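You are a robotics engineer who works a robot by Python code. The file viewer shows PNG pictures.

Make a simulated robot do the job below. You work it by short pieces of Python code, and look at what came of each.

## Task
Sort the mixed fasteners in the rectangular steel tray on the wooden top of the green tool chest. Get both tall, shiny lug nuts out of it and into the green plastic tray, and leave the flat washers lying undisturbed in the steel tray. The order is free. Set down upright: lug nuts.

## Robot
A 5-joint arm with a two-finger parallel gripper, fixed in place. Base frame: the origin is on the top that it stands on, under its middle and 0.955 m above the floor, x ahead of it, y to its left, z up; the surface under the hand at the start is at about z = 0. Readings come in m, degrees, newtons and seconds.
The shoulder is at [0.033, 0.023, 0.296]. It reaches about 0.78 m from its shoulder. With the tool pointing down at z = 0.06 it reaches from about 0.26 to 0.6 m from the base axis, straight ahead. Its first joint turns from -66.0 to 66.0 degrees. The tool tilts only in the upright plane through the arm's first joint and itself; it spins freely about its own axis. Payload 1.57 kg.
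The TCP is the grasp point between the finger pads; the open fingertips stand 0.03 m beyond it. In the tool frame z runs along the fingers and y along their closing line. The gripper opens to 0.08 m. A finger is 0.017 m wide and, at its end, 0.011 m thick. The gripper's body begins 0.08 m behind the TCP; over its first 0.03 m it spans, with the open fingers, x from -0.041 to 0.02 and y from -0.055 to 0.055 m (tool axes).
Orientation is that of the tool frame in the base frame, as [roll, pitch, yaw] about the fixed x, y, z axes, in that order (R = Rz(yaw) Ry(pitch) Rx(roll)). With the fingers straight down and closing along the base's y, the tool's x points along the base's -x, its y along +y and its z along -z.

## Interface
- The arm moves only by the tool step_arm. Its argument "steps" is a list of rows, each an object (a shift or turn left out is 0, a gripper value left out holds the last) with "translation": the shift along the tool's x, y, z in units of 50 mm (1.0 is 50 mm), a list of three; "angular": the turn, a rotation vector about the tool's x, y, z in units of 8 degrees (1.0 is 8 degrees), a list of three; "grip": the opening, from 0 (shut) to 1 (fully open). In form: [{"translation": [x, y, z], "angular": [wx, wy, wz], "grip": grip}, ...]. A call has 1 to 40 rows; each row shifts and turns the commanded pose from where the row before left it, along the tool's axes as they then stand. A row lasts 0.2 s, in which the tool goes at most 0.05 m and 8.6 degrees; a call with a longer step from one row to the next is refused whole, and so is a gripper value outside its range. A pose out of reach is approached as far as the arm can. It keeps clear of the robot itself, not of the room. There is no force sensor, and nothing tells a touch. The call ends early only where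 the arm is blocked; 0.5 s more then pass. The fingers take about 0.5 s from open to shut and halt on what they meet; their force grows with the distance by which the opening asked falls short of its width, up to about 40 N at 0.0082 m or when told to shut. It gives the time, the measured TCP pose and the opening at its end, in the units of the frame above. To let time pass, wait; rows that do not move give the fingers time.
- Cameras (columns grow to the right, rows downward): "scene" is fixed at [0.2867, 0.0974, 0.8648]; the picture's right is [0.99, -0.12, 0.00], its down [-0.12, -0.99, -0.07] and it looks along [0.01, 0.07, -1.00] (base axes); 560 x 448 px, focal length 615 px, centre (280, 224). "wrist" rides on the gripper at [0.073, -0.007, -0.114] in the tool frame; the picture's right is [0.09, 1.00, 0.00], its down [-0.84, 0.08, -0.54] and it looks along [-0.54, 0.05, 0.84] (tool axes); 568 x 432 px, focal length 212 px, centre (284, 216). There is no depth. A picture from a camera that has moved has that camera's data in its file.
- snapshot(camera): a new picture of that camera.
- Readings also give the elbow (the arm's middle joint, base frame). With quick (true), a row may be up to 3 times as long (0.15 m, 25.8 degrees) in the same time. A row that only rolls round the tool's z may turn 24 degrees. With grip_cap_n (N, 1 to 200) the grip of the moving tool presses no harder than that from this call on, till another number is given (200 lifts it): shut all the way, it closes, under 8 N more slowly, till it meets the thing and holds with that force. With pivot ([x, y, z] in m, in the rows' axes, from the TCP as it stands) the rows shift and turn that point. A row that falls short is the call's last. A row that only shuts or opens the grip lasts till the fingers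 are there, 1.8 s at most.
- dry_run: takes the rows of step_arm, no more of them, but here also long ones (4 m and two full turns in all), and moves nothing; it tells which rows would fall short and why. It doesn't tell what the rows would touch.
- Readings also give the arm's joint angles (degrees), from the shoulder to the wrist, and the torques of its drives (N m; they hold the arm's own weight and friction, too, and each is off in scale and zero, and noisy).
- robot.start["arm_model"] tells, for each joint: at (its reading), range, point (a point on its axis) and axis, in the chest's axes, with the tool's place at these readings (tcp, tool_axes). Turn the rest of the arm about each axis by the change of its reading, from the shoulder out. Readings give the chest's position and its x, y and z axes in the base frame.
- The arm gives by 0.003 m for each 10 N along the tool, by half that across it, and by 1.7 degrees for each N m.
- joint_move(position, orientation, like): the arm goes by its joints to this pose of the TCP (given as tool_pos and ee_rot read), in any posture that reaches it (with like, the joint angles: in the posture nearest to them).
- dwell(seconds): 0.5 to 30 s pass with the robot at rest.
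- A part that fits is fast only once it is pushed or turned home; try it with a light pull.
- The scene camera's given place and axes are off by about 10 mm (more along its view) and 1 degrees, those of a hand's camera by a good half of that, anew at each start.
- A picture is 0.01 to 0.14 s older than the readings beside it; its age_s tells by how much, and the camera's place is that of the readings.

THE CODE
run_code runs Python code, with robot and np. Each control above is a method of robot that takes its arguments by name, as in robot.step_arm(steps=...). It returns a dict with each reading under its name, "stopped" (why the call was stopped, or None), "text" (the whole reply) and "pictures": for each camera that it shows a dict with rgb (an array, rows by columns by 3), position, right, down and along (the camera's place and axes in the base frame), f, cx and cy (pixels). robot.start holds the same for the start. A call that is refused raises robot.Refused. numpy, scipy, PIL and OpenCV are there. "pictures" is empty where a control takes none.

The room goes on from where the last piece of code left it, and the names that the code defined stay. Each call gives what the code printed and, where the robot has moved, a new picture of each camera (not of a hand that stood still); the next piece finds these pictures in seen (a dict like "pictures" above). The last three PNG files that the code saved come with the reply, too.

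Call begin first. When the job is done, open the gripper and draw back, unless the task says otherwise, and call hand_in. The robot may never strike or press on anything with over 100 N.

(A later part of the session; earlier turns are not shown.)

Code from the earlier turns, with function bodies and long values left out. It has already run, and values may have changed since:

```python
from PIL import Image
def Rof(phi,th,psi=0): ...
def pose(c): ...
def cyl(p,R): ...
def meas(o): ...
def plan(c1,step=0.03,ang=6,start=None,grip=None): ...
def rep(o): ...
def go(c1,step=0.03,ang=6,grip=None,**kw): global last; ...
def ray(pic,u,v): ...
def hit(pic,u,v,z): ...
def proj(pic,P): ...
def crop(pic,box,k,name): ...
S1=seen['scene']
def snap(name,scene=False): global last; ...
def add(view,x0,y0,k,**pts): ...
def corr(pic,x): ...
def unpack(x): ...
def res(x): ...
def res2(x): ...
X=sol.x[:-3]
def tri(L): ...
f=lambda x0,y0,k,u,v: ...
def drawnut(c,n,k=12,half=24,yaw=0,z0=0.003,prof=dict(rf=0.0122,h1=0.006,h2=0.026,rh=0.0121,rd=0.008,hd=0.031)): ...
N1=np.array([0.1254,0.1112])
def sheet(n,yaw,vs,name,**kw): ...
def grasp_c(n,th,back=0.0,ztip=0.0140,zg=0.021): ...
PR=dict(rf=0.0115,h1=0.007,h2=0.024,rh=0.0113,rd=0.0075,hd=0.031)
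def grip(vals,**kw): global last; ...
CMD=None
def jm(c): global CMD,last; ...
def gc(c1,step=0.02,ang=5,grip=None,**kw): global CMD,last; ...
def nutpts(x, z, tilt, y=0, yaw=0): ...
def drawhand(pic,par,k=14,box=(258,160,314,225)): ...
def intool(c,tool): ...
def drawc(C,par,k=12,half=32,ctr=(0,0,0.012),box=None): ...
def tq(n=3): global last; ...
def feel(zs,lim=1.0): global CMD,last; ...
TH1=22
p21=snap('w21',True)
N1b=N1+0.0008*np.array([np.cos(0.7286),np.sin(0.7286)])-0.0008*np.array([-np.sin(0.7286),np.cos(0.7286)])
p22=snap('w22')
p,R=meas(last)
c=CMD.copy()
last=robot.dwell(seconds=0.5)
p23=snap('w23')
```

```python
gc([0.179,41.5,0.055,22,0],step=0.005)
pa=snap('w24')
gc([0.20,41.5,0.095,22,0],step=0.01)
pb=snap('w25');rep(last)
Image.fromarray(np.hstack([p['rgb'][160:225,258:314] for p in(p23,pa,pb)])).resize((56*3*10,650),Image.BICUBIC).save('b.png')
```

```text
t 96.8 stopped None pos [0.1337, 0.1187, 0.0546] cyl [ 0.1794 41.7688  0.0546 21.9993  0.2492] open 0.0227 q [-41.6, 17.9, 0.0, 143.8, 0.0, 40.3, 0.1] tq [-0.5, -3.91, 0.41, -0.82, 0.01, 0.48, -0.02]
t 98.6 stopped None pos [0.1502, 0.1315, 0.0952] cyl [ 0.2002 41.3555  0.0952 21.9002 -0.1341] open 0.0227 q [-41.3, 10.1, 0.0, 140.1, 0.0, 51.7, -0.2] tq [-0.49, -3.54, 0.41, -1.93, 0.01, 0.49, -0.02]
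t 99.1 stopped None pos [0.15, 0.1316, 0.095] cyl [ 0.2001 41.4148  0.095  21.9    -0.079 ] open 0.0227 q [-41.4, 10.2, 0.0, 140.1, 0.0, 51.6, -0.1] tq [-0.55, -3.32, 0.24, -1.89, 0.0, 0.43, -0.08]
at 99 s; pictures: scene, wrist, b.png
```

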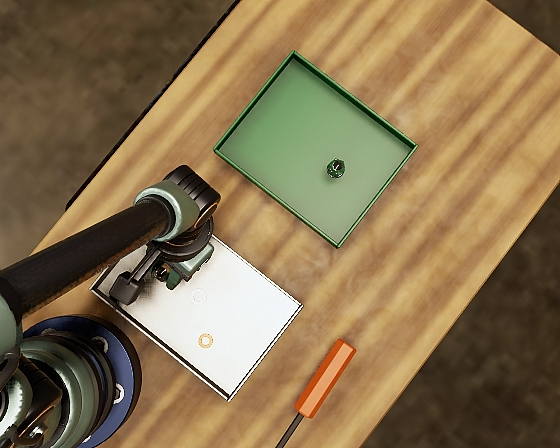

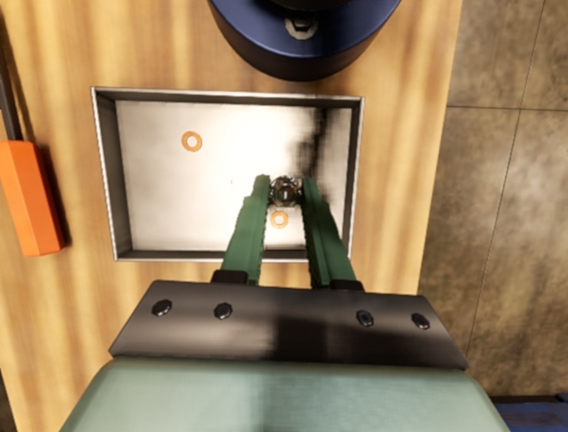

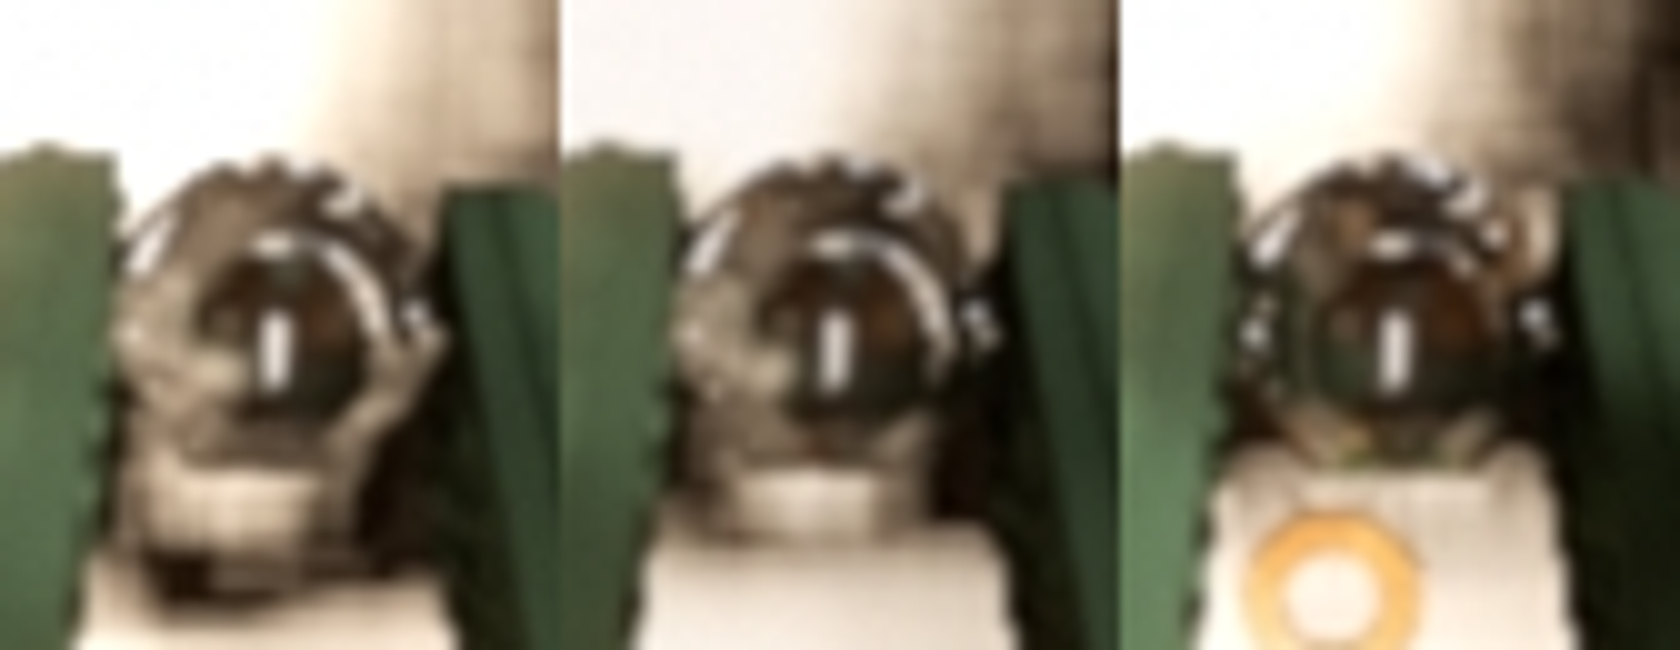

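```python
gc([0.32,42,0.095,22,0],step=0.012)
pc=snap('w26')
gc([0.445,42.6,0.09,22,0],step=0.012)
pd=snap('w27');rep(last)
Image.fromarray(np.hstack([p['rgb'][160:225,258:314] for p in(pb,pc,pd)])).resize((56*3*10,650),Image.BICUBIC).save('b.png')
```

```text
t 101.6 stopped None pos [0.2359, 0.2123, 0.0961] cyl [ 0.318  42.081   0.0961 22.1     0.075 ] open 0.0227 q [-42.1, 28.9, 0.0, 110.8, 0.0, 62.4, 0.1] tq [-0.57, -6.81, 0.23, -1.98, 0.06, 0.35, -0.09]
t 104.6 stopped None pos [0.3271, 0.3022, 0.0892] cyl [ 0.4459 42.8009  0.0892 22.0992  0.2788] open 0.0227 q [-42.6, 52.5, 0.0, 70.6, 0.0, 79.0, 0.1] tq [-0.68, -9.34, 0.44, -2.72, 0.02, 0.37, -0.09]
t 105.1 stopped None pos [0.3269, 0.302, 0.0893] cyl [ 0.4457 42.7995  0.0893 22.0992  0.2775] open 0.0227 q [-42.6, 52.4, 0.0, 70.8, 0.0, 78.9, 0.1] tq [-0.61, -9.17, -0.02, -2.87, 0.04, 0.42, -0.07]
at 105 s; pictures: scene, wrist, b.png
```

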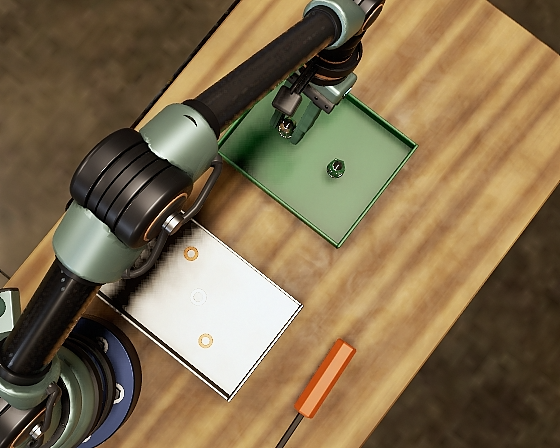

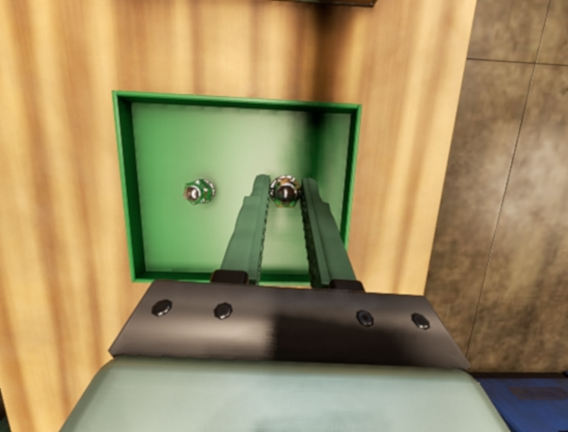

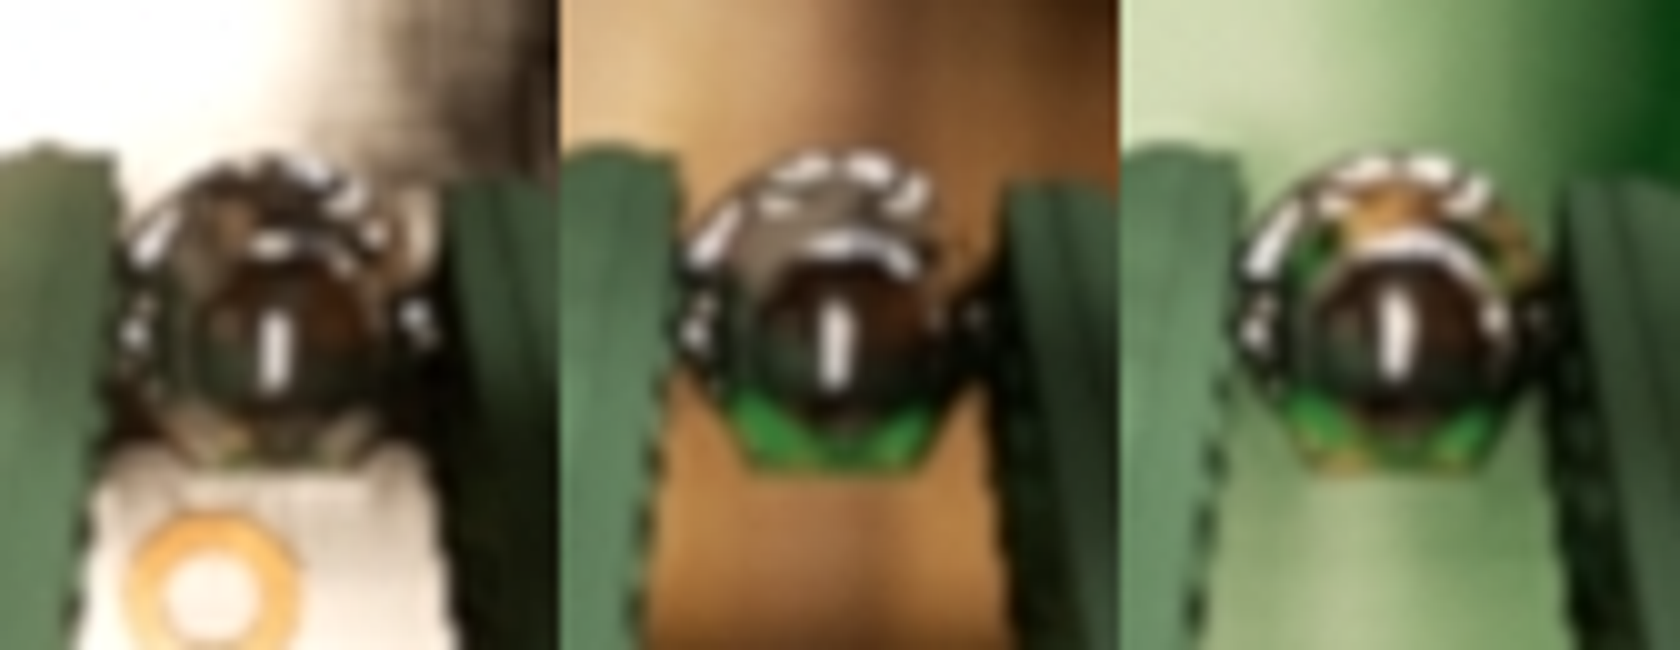

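```python
gc([0.445,42.6,0.048,22,0],step=0.008)
t0=tq();print('ref',t0,last['tool_pos'])
for z in[0.045,0.0435,0.0425,0.0415,0.0405,0.0395,0.0385]:
    c=CMD.copy();c[2]=z
    last=robot.step_arm(steps=plan(c,0.002,4,start=pose(CMD)));CMD=c
    t=tq();print(z,last['tool_pos'][2],(t-t0)[[1,3,5]],last['opening'])
    if (t-t0)[1]>0.7: print('touch');break
pe=snap('w28');rep(last)
Image.fromarray(np.hstack([p['rgb'][160:225,258:314] for p in(pd,pe)])).resize((56*2*10,650),Image.BICUBIC).save('b.png')
```

```text
t 106.7 stopped None pos [0.3262, 0.3017, 0.048] cyl [ 0.4449 42.8324  0.048  22.0997  0.308 ] open 0.0227 q [-42.7, 58.0, 0.0, 69.7, 0.0, 74.4, 0.1] tq [-0.51, -9.49, 0.35, -2.46, -0.02, 0.38, -0.04]
ref [-0.57   -8.9333  0.2933 -2.76    0.04    0.4633 -0.0533] [0.3262, 0.3017, 0.0482]
0.045 0.0445 [ 0.1  -0.05 -0.01] 0.0227
0.0435 0.0435 [-0.0333 -0.24   -0.0067] 0.0227
0.0425 0.0416 [-0.03   -0.1567 -0.0467] 0.0227
0.0415 0.0412 [-0.05    0.0633 -0.0233] 0.0227
0.0405 0.0409 [ 1.3133  0.4    -0.29  ] 0.0227
touch
t 118.7 stopped None pos [0.3263, 0.302, 0.0409] cyl [ 0.4452 42.852   0.0409 22.2001  0.4185] open 0.0227 q [-42.7, 59.1, 0.0, 69.1, 0.0, 73.9, 0.2] tq [0.27, -7.75, 0.32, -2.21, 0.02, 0.24, -0.07]
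at 119 s; pictures: scene, wrist, b.png
```

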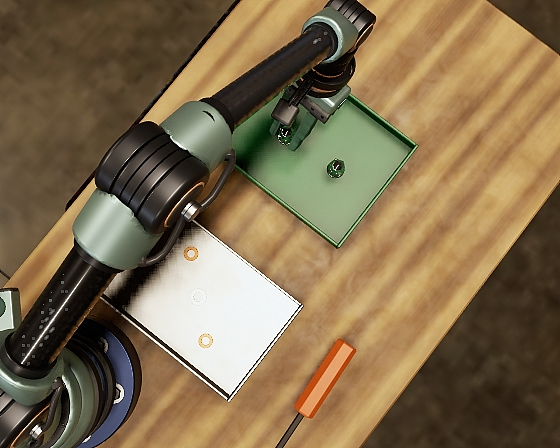

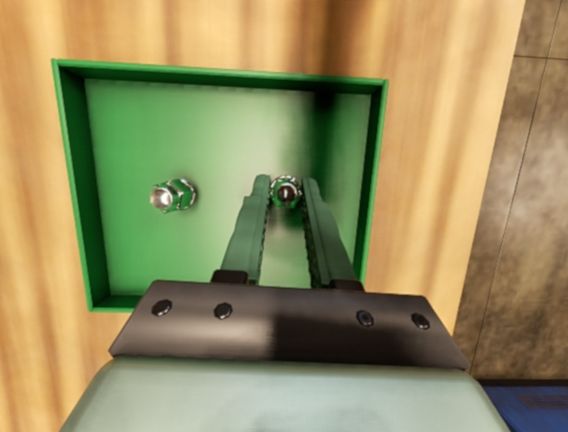

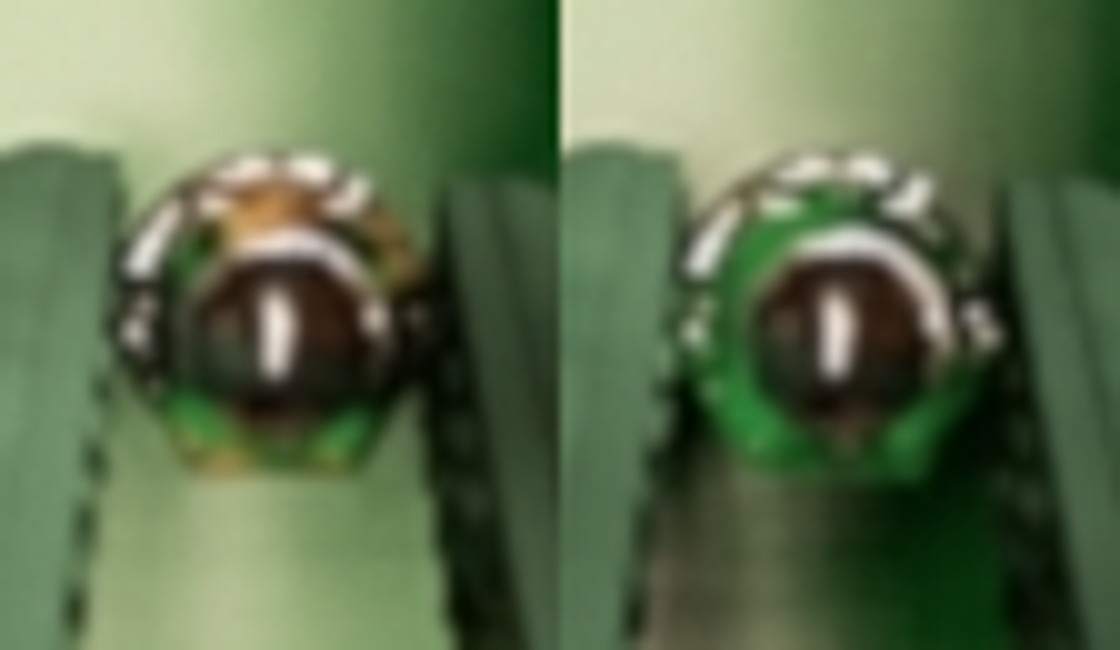

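```python
grip([0,0],grip_cap_n=4)
grip([0.36,0.36,0.36])
pf=snap('w29')
grip([0.5,0.62,0.62],grip_cap_n=20)
gc([0.452,42.6,0.075,22,0],step=0.008)
gc([0.452,42.6,0.12,20,0],step=0.015)
pg=snap('w30');rep(last)
Image.fromarray(np.hstack([p['rgb'][160:225,258:314] for p in(pe,pf)])).resize((56*2*10,650),Image.BICUBIC).save('b.png')
```

```text
t 119.1 stopped None pos [0.3266, 0.3017, 0.0409] cyl [ 0.4452 42.7974  0.0409 22.2002  0.3679] open 0.0231 q [-42.7, 59.1, 0.0, 69.0, 0.0, 74.0, 0.2] tq [-1.35, -7.64, 0.34, -2.37, 0.06, 0.06, -0.06]
t 120.3 stopped None pos [0.327, 0.3015, 0.0397] cyl [ 0.4454 42.7436  0.0397 22.2002  0.3181] open 0.0273 q [-42.8, 59.3, 0.0, 69.1, 0.0, 73.8, 0.3] tq [-0.44, -8.24, 0.26, -2.79, 0.04, 0.37, -0.02]
t 121.6 stopped None pos [0.327, 0.3015, 0.0396] cyl [ 0.4454 42.7436  0.0396 22.2002  0.3181] open 0.0496 q [-42.8, 59.3, 0.0, 69.1, 0.0, 73.8, 0.3] tq [-0.65, -8.71, 0.46, -2.7, 0.03, 0.4, -0.06]
t 123.0 stopped None pos [0.3313, 0.305, 0.0742] cyl [ 0.4509 42.6993  0.0742 22.2002  0.2771] open 0.0496 q [-42.6, 55.8, 0.0, 67.8, 0.0, 78.5, 0.1] tq [-0.45, -8.7, 0.17, -3.22, 0.05, 0.42, -0.06]
t 123.9 stopped None pos [0.3313, 0.3055, 0.1201] cyl [ 0.4513 42.746   0.1201 20.1008  0.3249] open 0.0496 q [-42.7, 48.6, 0.0, 70.6, 0.0, 81.0, 0.3] tq [-0.46, -7.87, 0.18, -3.16, 0.03, 0.44, -0.06]
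t 124.4 stopped None pos [0.3313, 0.3054, 0.1198] cyl [ 0.4512 42.7367  0.1198 20.2008  0.316 ] open 0.0496 q [-42.7, 48.7, 0.0, 70.5, 0.0, 81.0, 0.3] tq [-0.62, -8.13, 0.45, -3.23, 0.01, 0.33, -0.05]
at 124 s; pictures: scene, wrist, b.png
```

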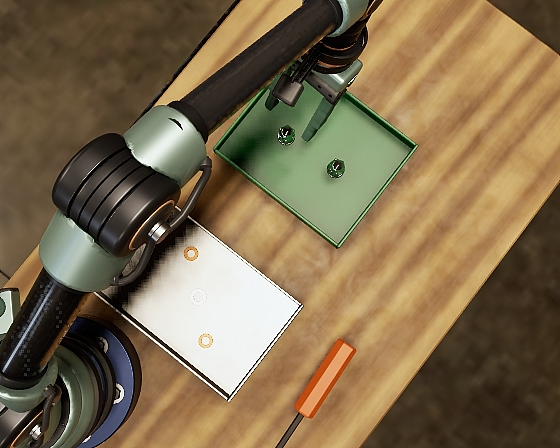

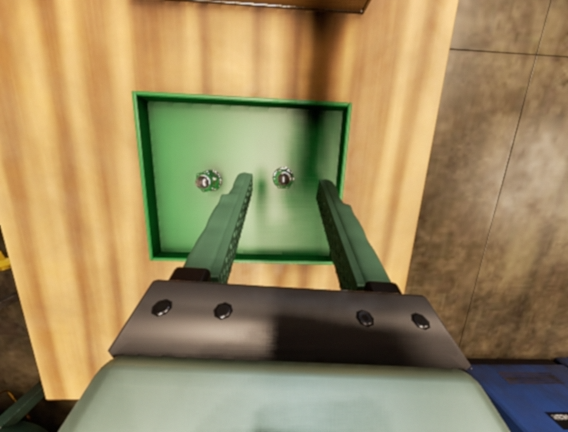

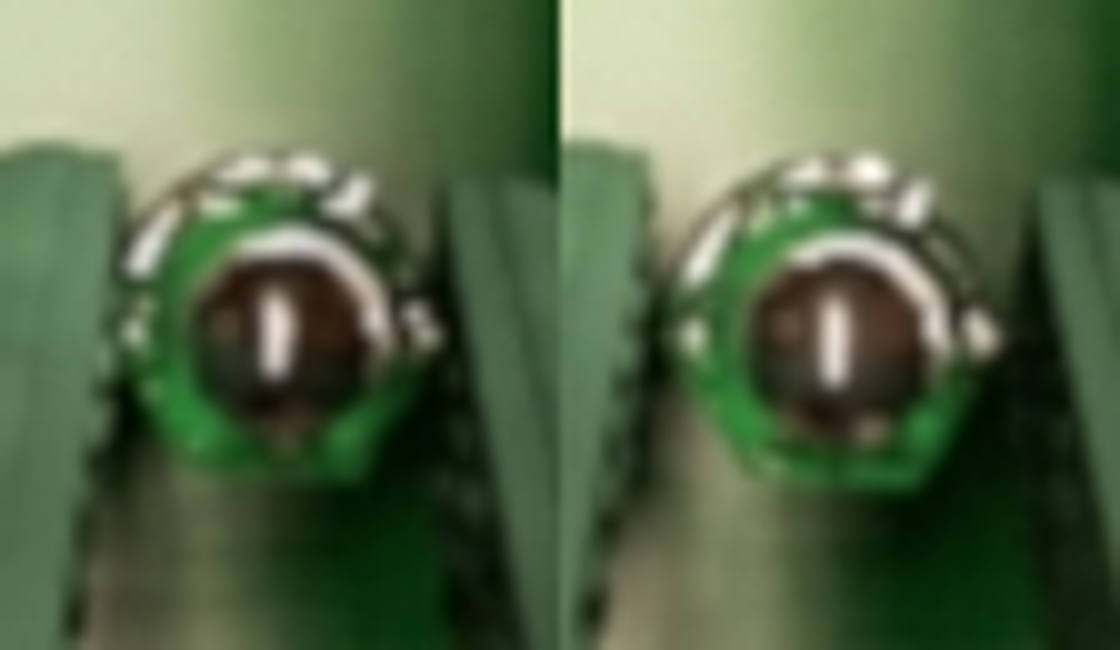

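```python
gc([0.44,38,0.15,-10,0],step=0.02,grip=1.0,grip_cap_n=200)
ph=snap('w31')
gc([0.40,30,0.22,0,0],step=0.025)
gc([0.33,-20,0.22,10,0],step=0.04)
last=robot.dwell(seconds=2);rep(last)
SF=robot.snapshot(camera='scene')['pictures']['scene']
box=(80,40,430,430)
Image.fromarray(np.hstack([np.array(Image.fromarray(s['rgb']).crop(box)) for s in(S1,SF)])).resize((1750,975),Image.BICUBIC).save('a.png')
cs=corr(SF,X[6:12]);ch=corr(ph,X[:6])
a=hit(cs,286,134.5,0.021)[:2];b=hit(cs,336,168.5,0.021)[:2];print(a,b)
Image.fromarray(np.vstack([np.hstack([drawnut(c,n,k=11,half=22,yaw=y,prof=PR) for c in(ch,corr(pg,X[:6]),cs)]) for n,y in((a,17),(b,32))])).save('b.png')
```

```text
t 126.3 stopped None pos [0.3462, 0.27, 0.1505] cyl [  0.4396  38.0247   0.1505 -10.2     -0.1725] open 0.0799 q [-37.9, 19.7, 0.0, 108.7, 0.0, 41.5, -0.2] tq [-0.26, -6.61, 0.24, -3.29, 0.02, -0.16, -0.11]
t 128.1 stopped None pos [0.3441, 0.1998, 0.2209] cyl [ 0.3984 30.2337  0.2209 -0.2     0.0337] open 0.0799 q [-30.0, 11.3, 0.0, 104.2, 0.0, 64.1, -0.2] tq [-0.61, -5.13, 0.49, -3.55, 0.05, 0.07, -0.06]
t 130.9 stopped None pos [0.3093, -0.1158, 0.2189] cyl [  0.3301 -20.3895   0.2189  10.1009  -0.285 ] open 0.0799 q [20.6, 5.9, 0.0, 111.8, 0.0, 72.6, -0.5] tq [-1.14, -4.16, 0.37, -3.63, 0.04, 0.22, 0.0]
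t 132.9 stopped None pos [0.3097, -0.1153, 0.2188] cyl [  0.3303 -20.284    0.2188  10.1006  -0.1811] open 0.0799 q [20.5, 5.9, 0.0, 111.7, 0.0, 72.5, -0.4] tq [-0.73, -4.68, 0.22, -3.3, 0.06, 0.2, -0.03]
[0.3203 0.2961] [0.3823 0.2409]
at 133 s; pictures: scene, wrist, a.png, b.png
```

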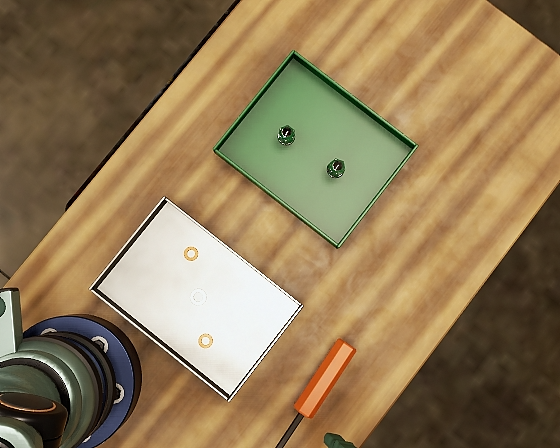

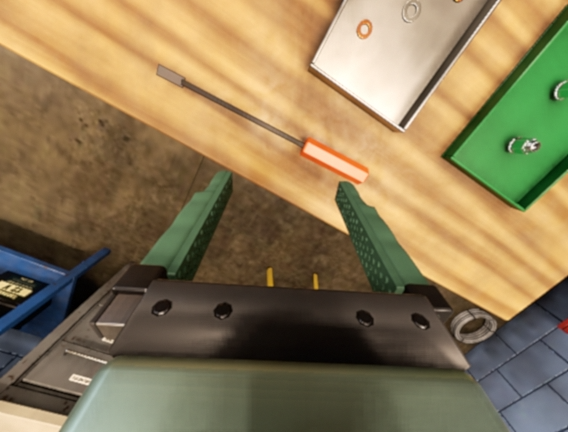

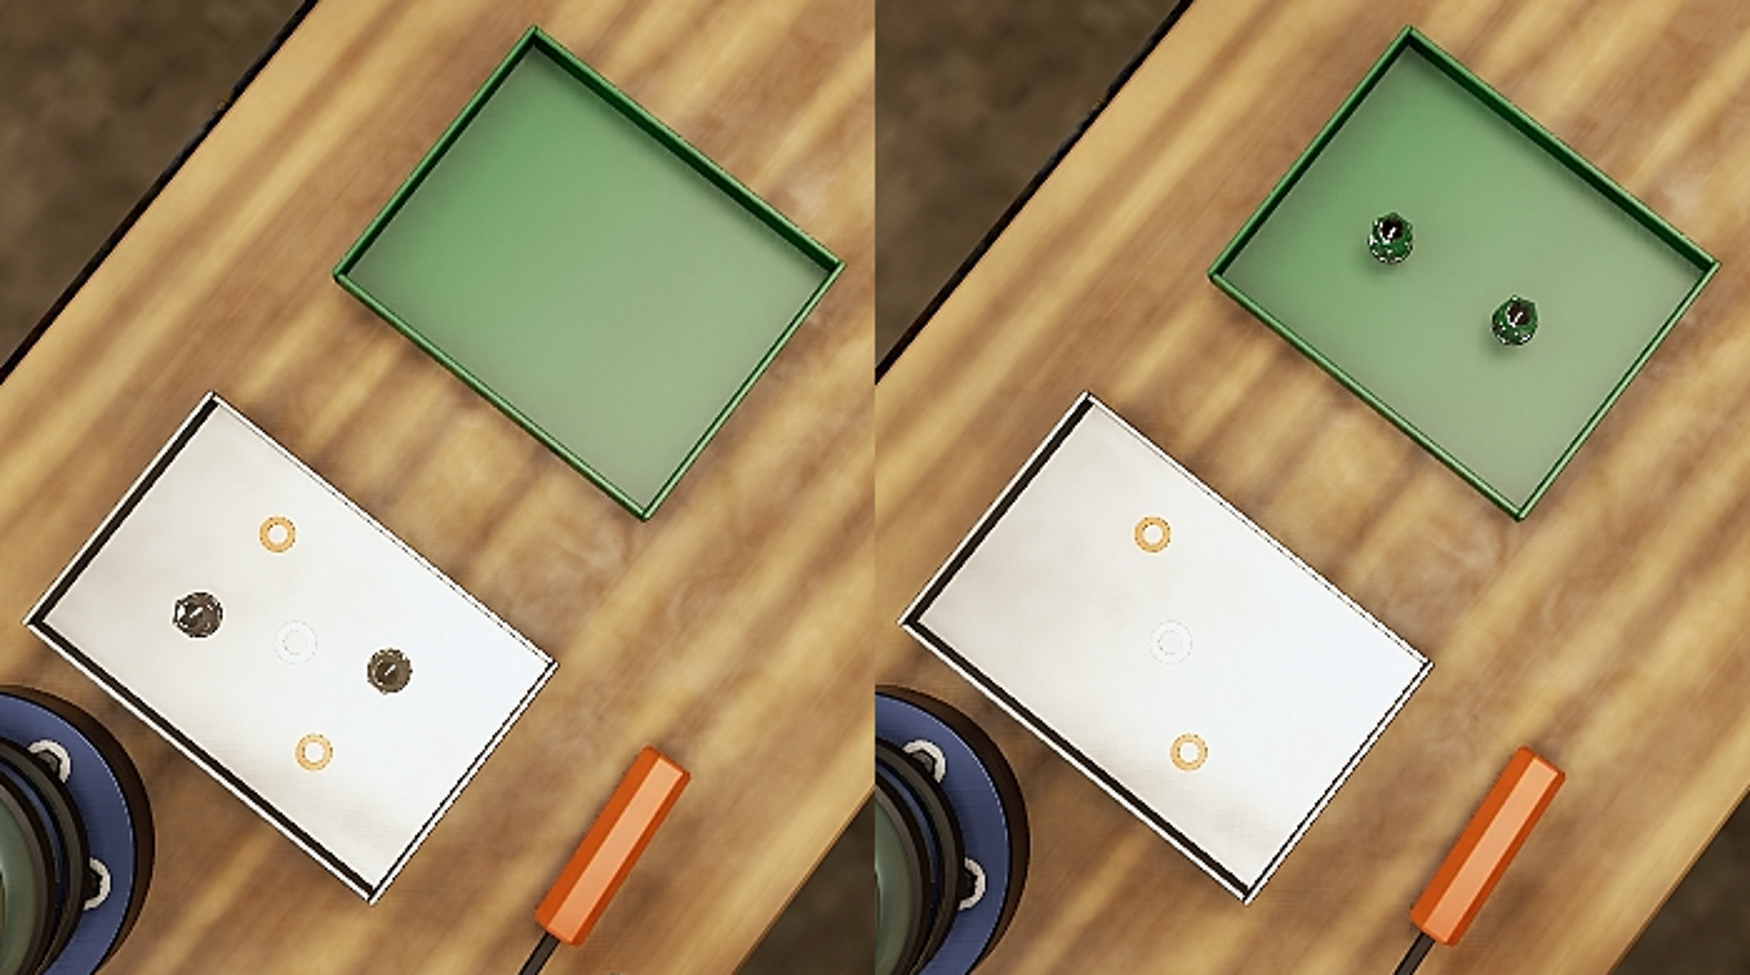

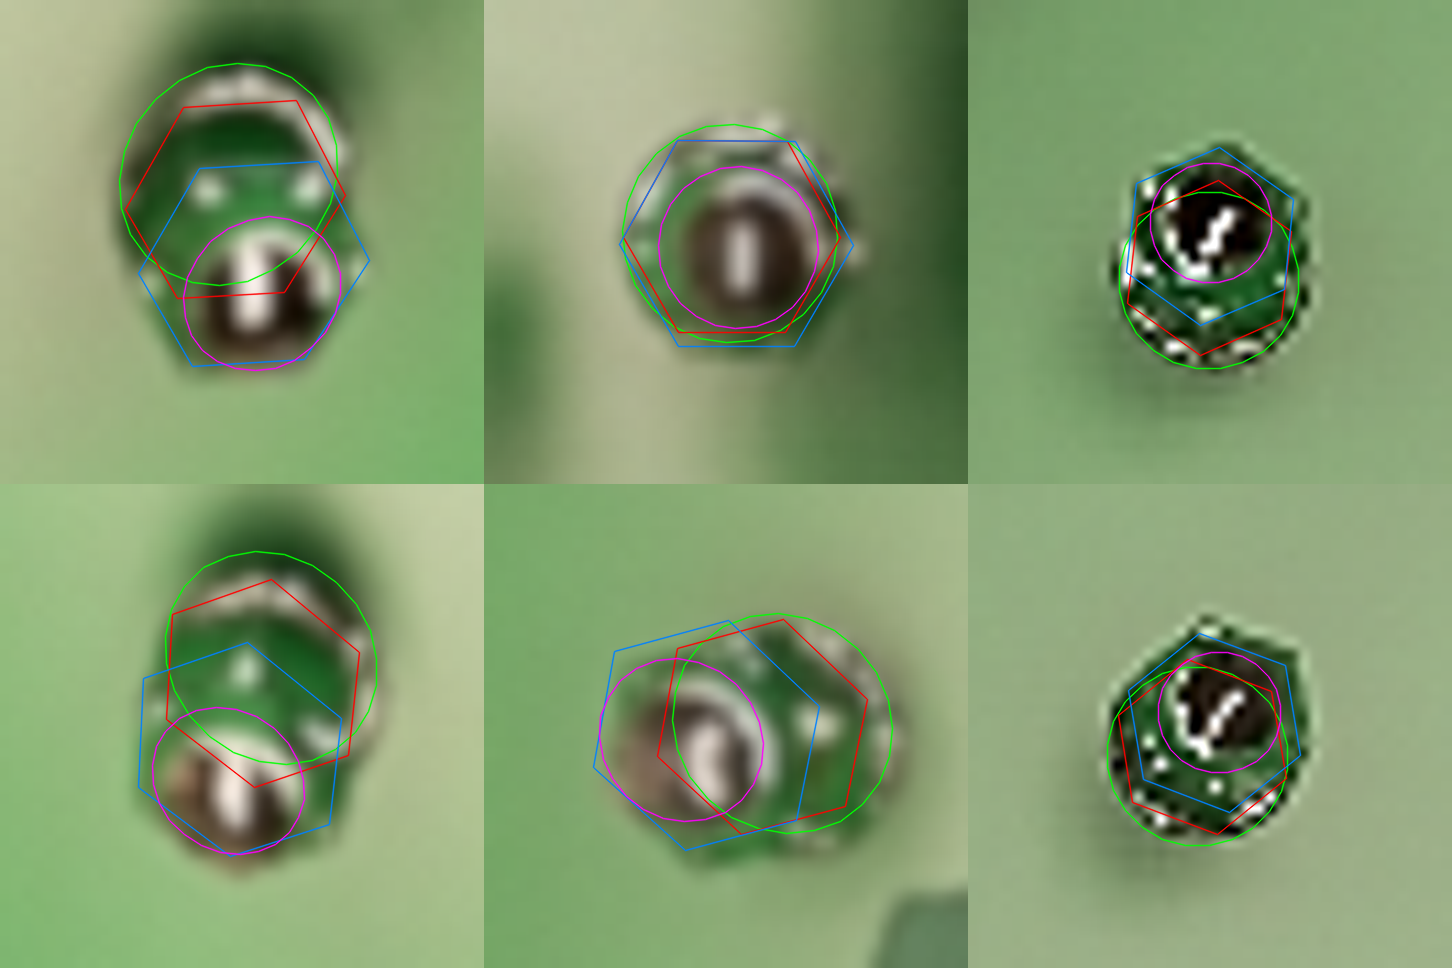

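Request:
hand_in()

```text
Handed in.
```

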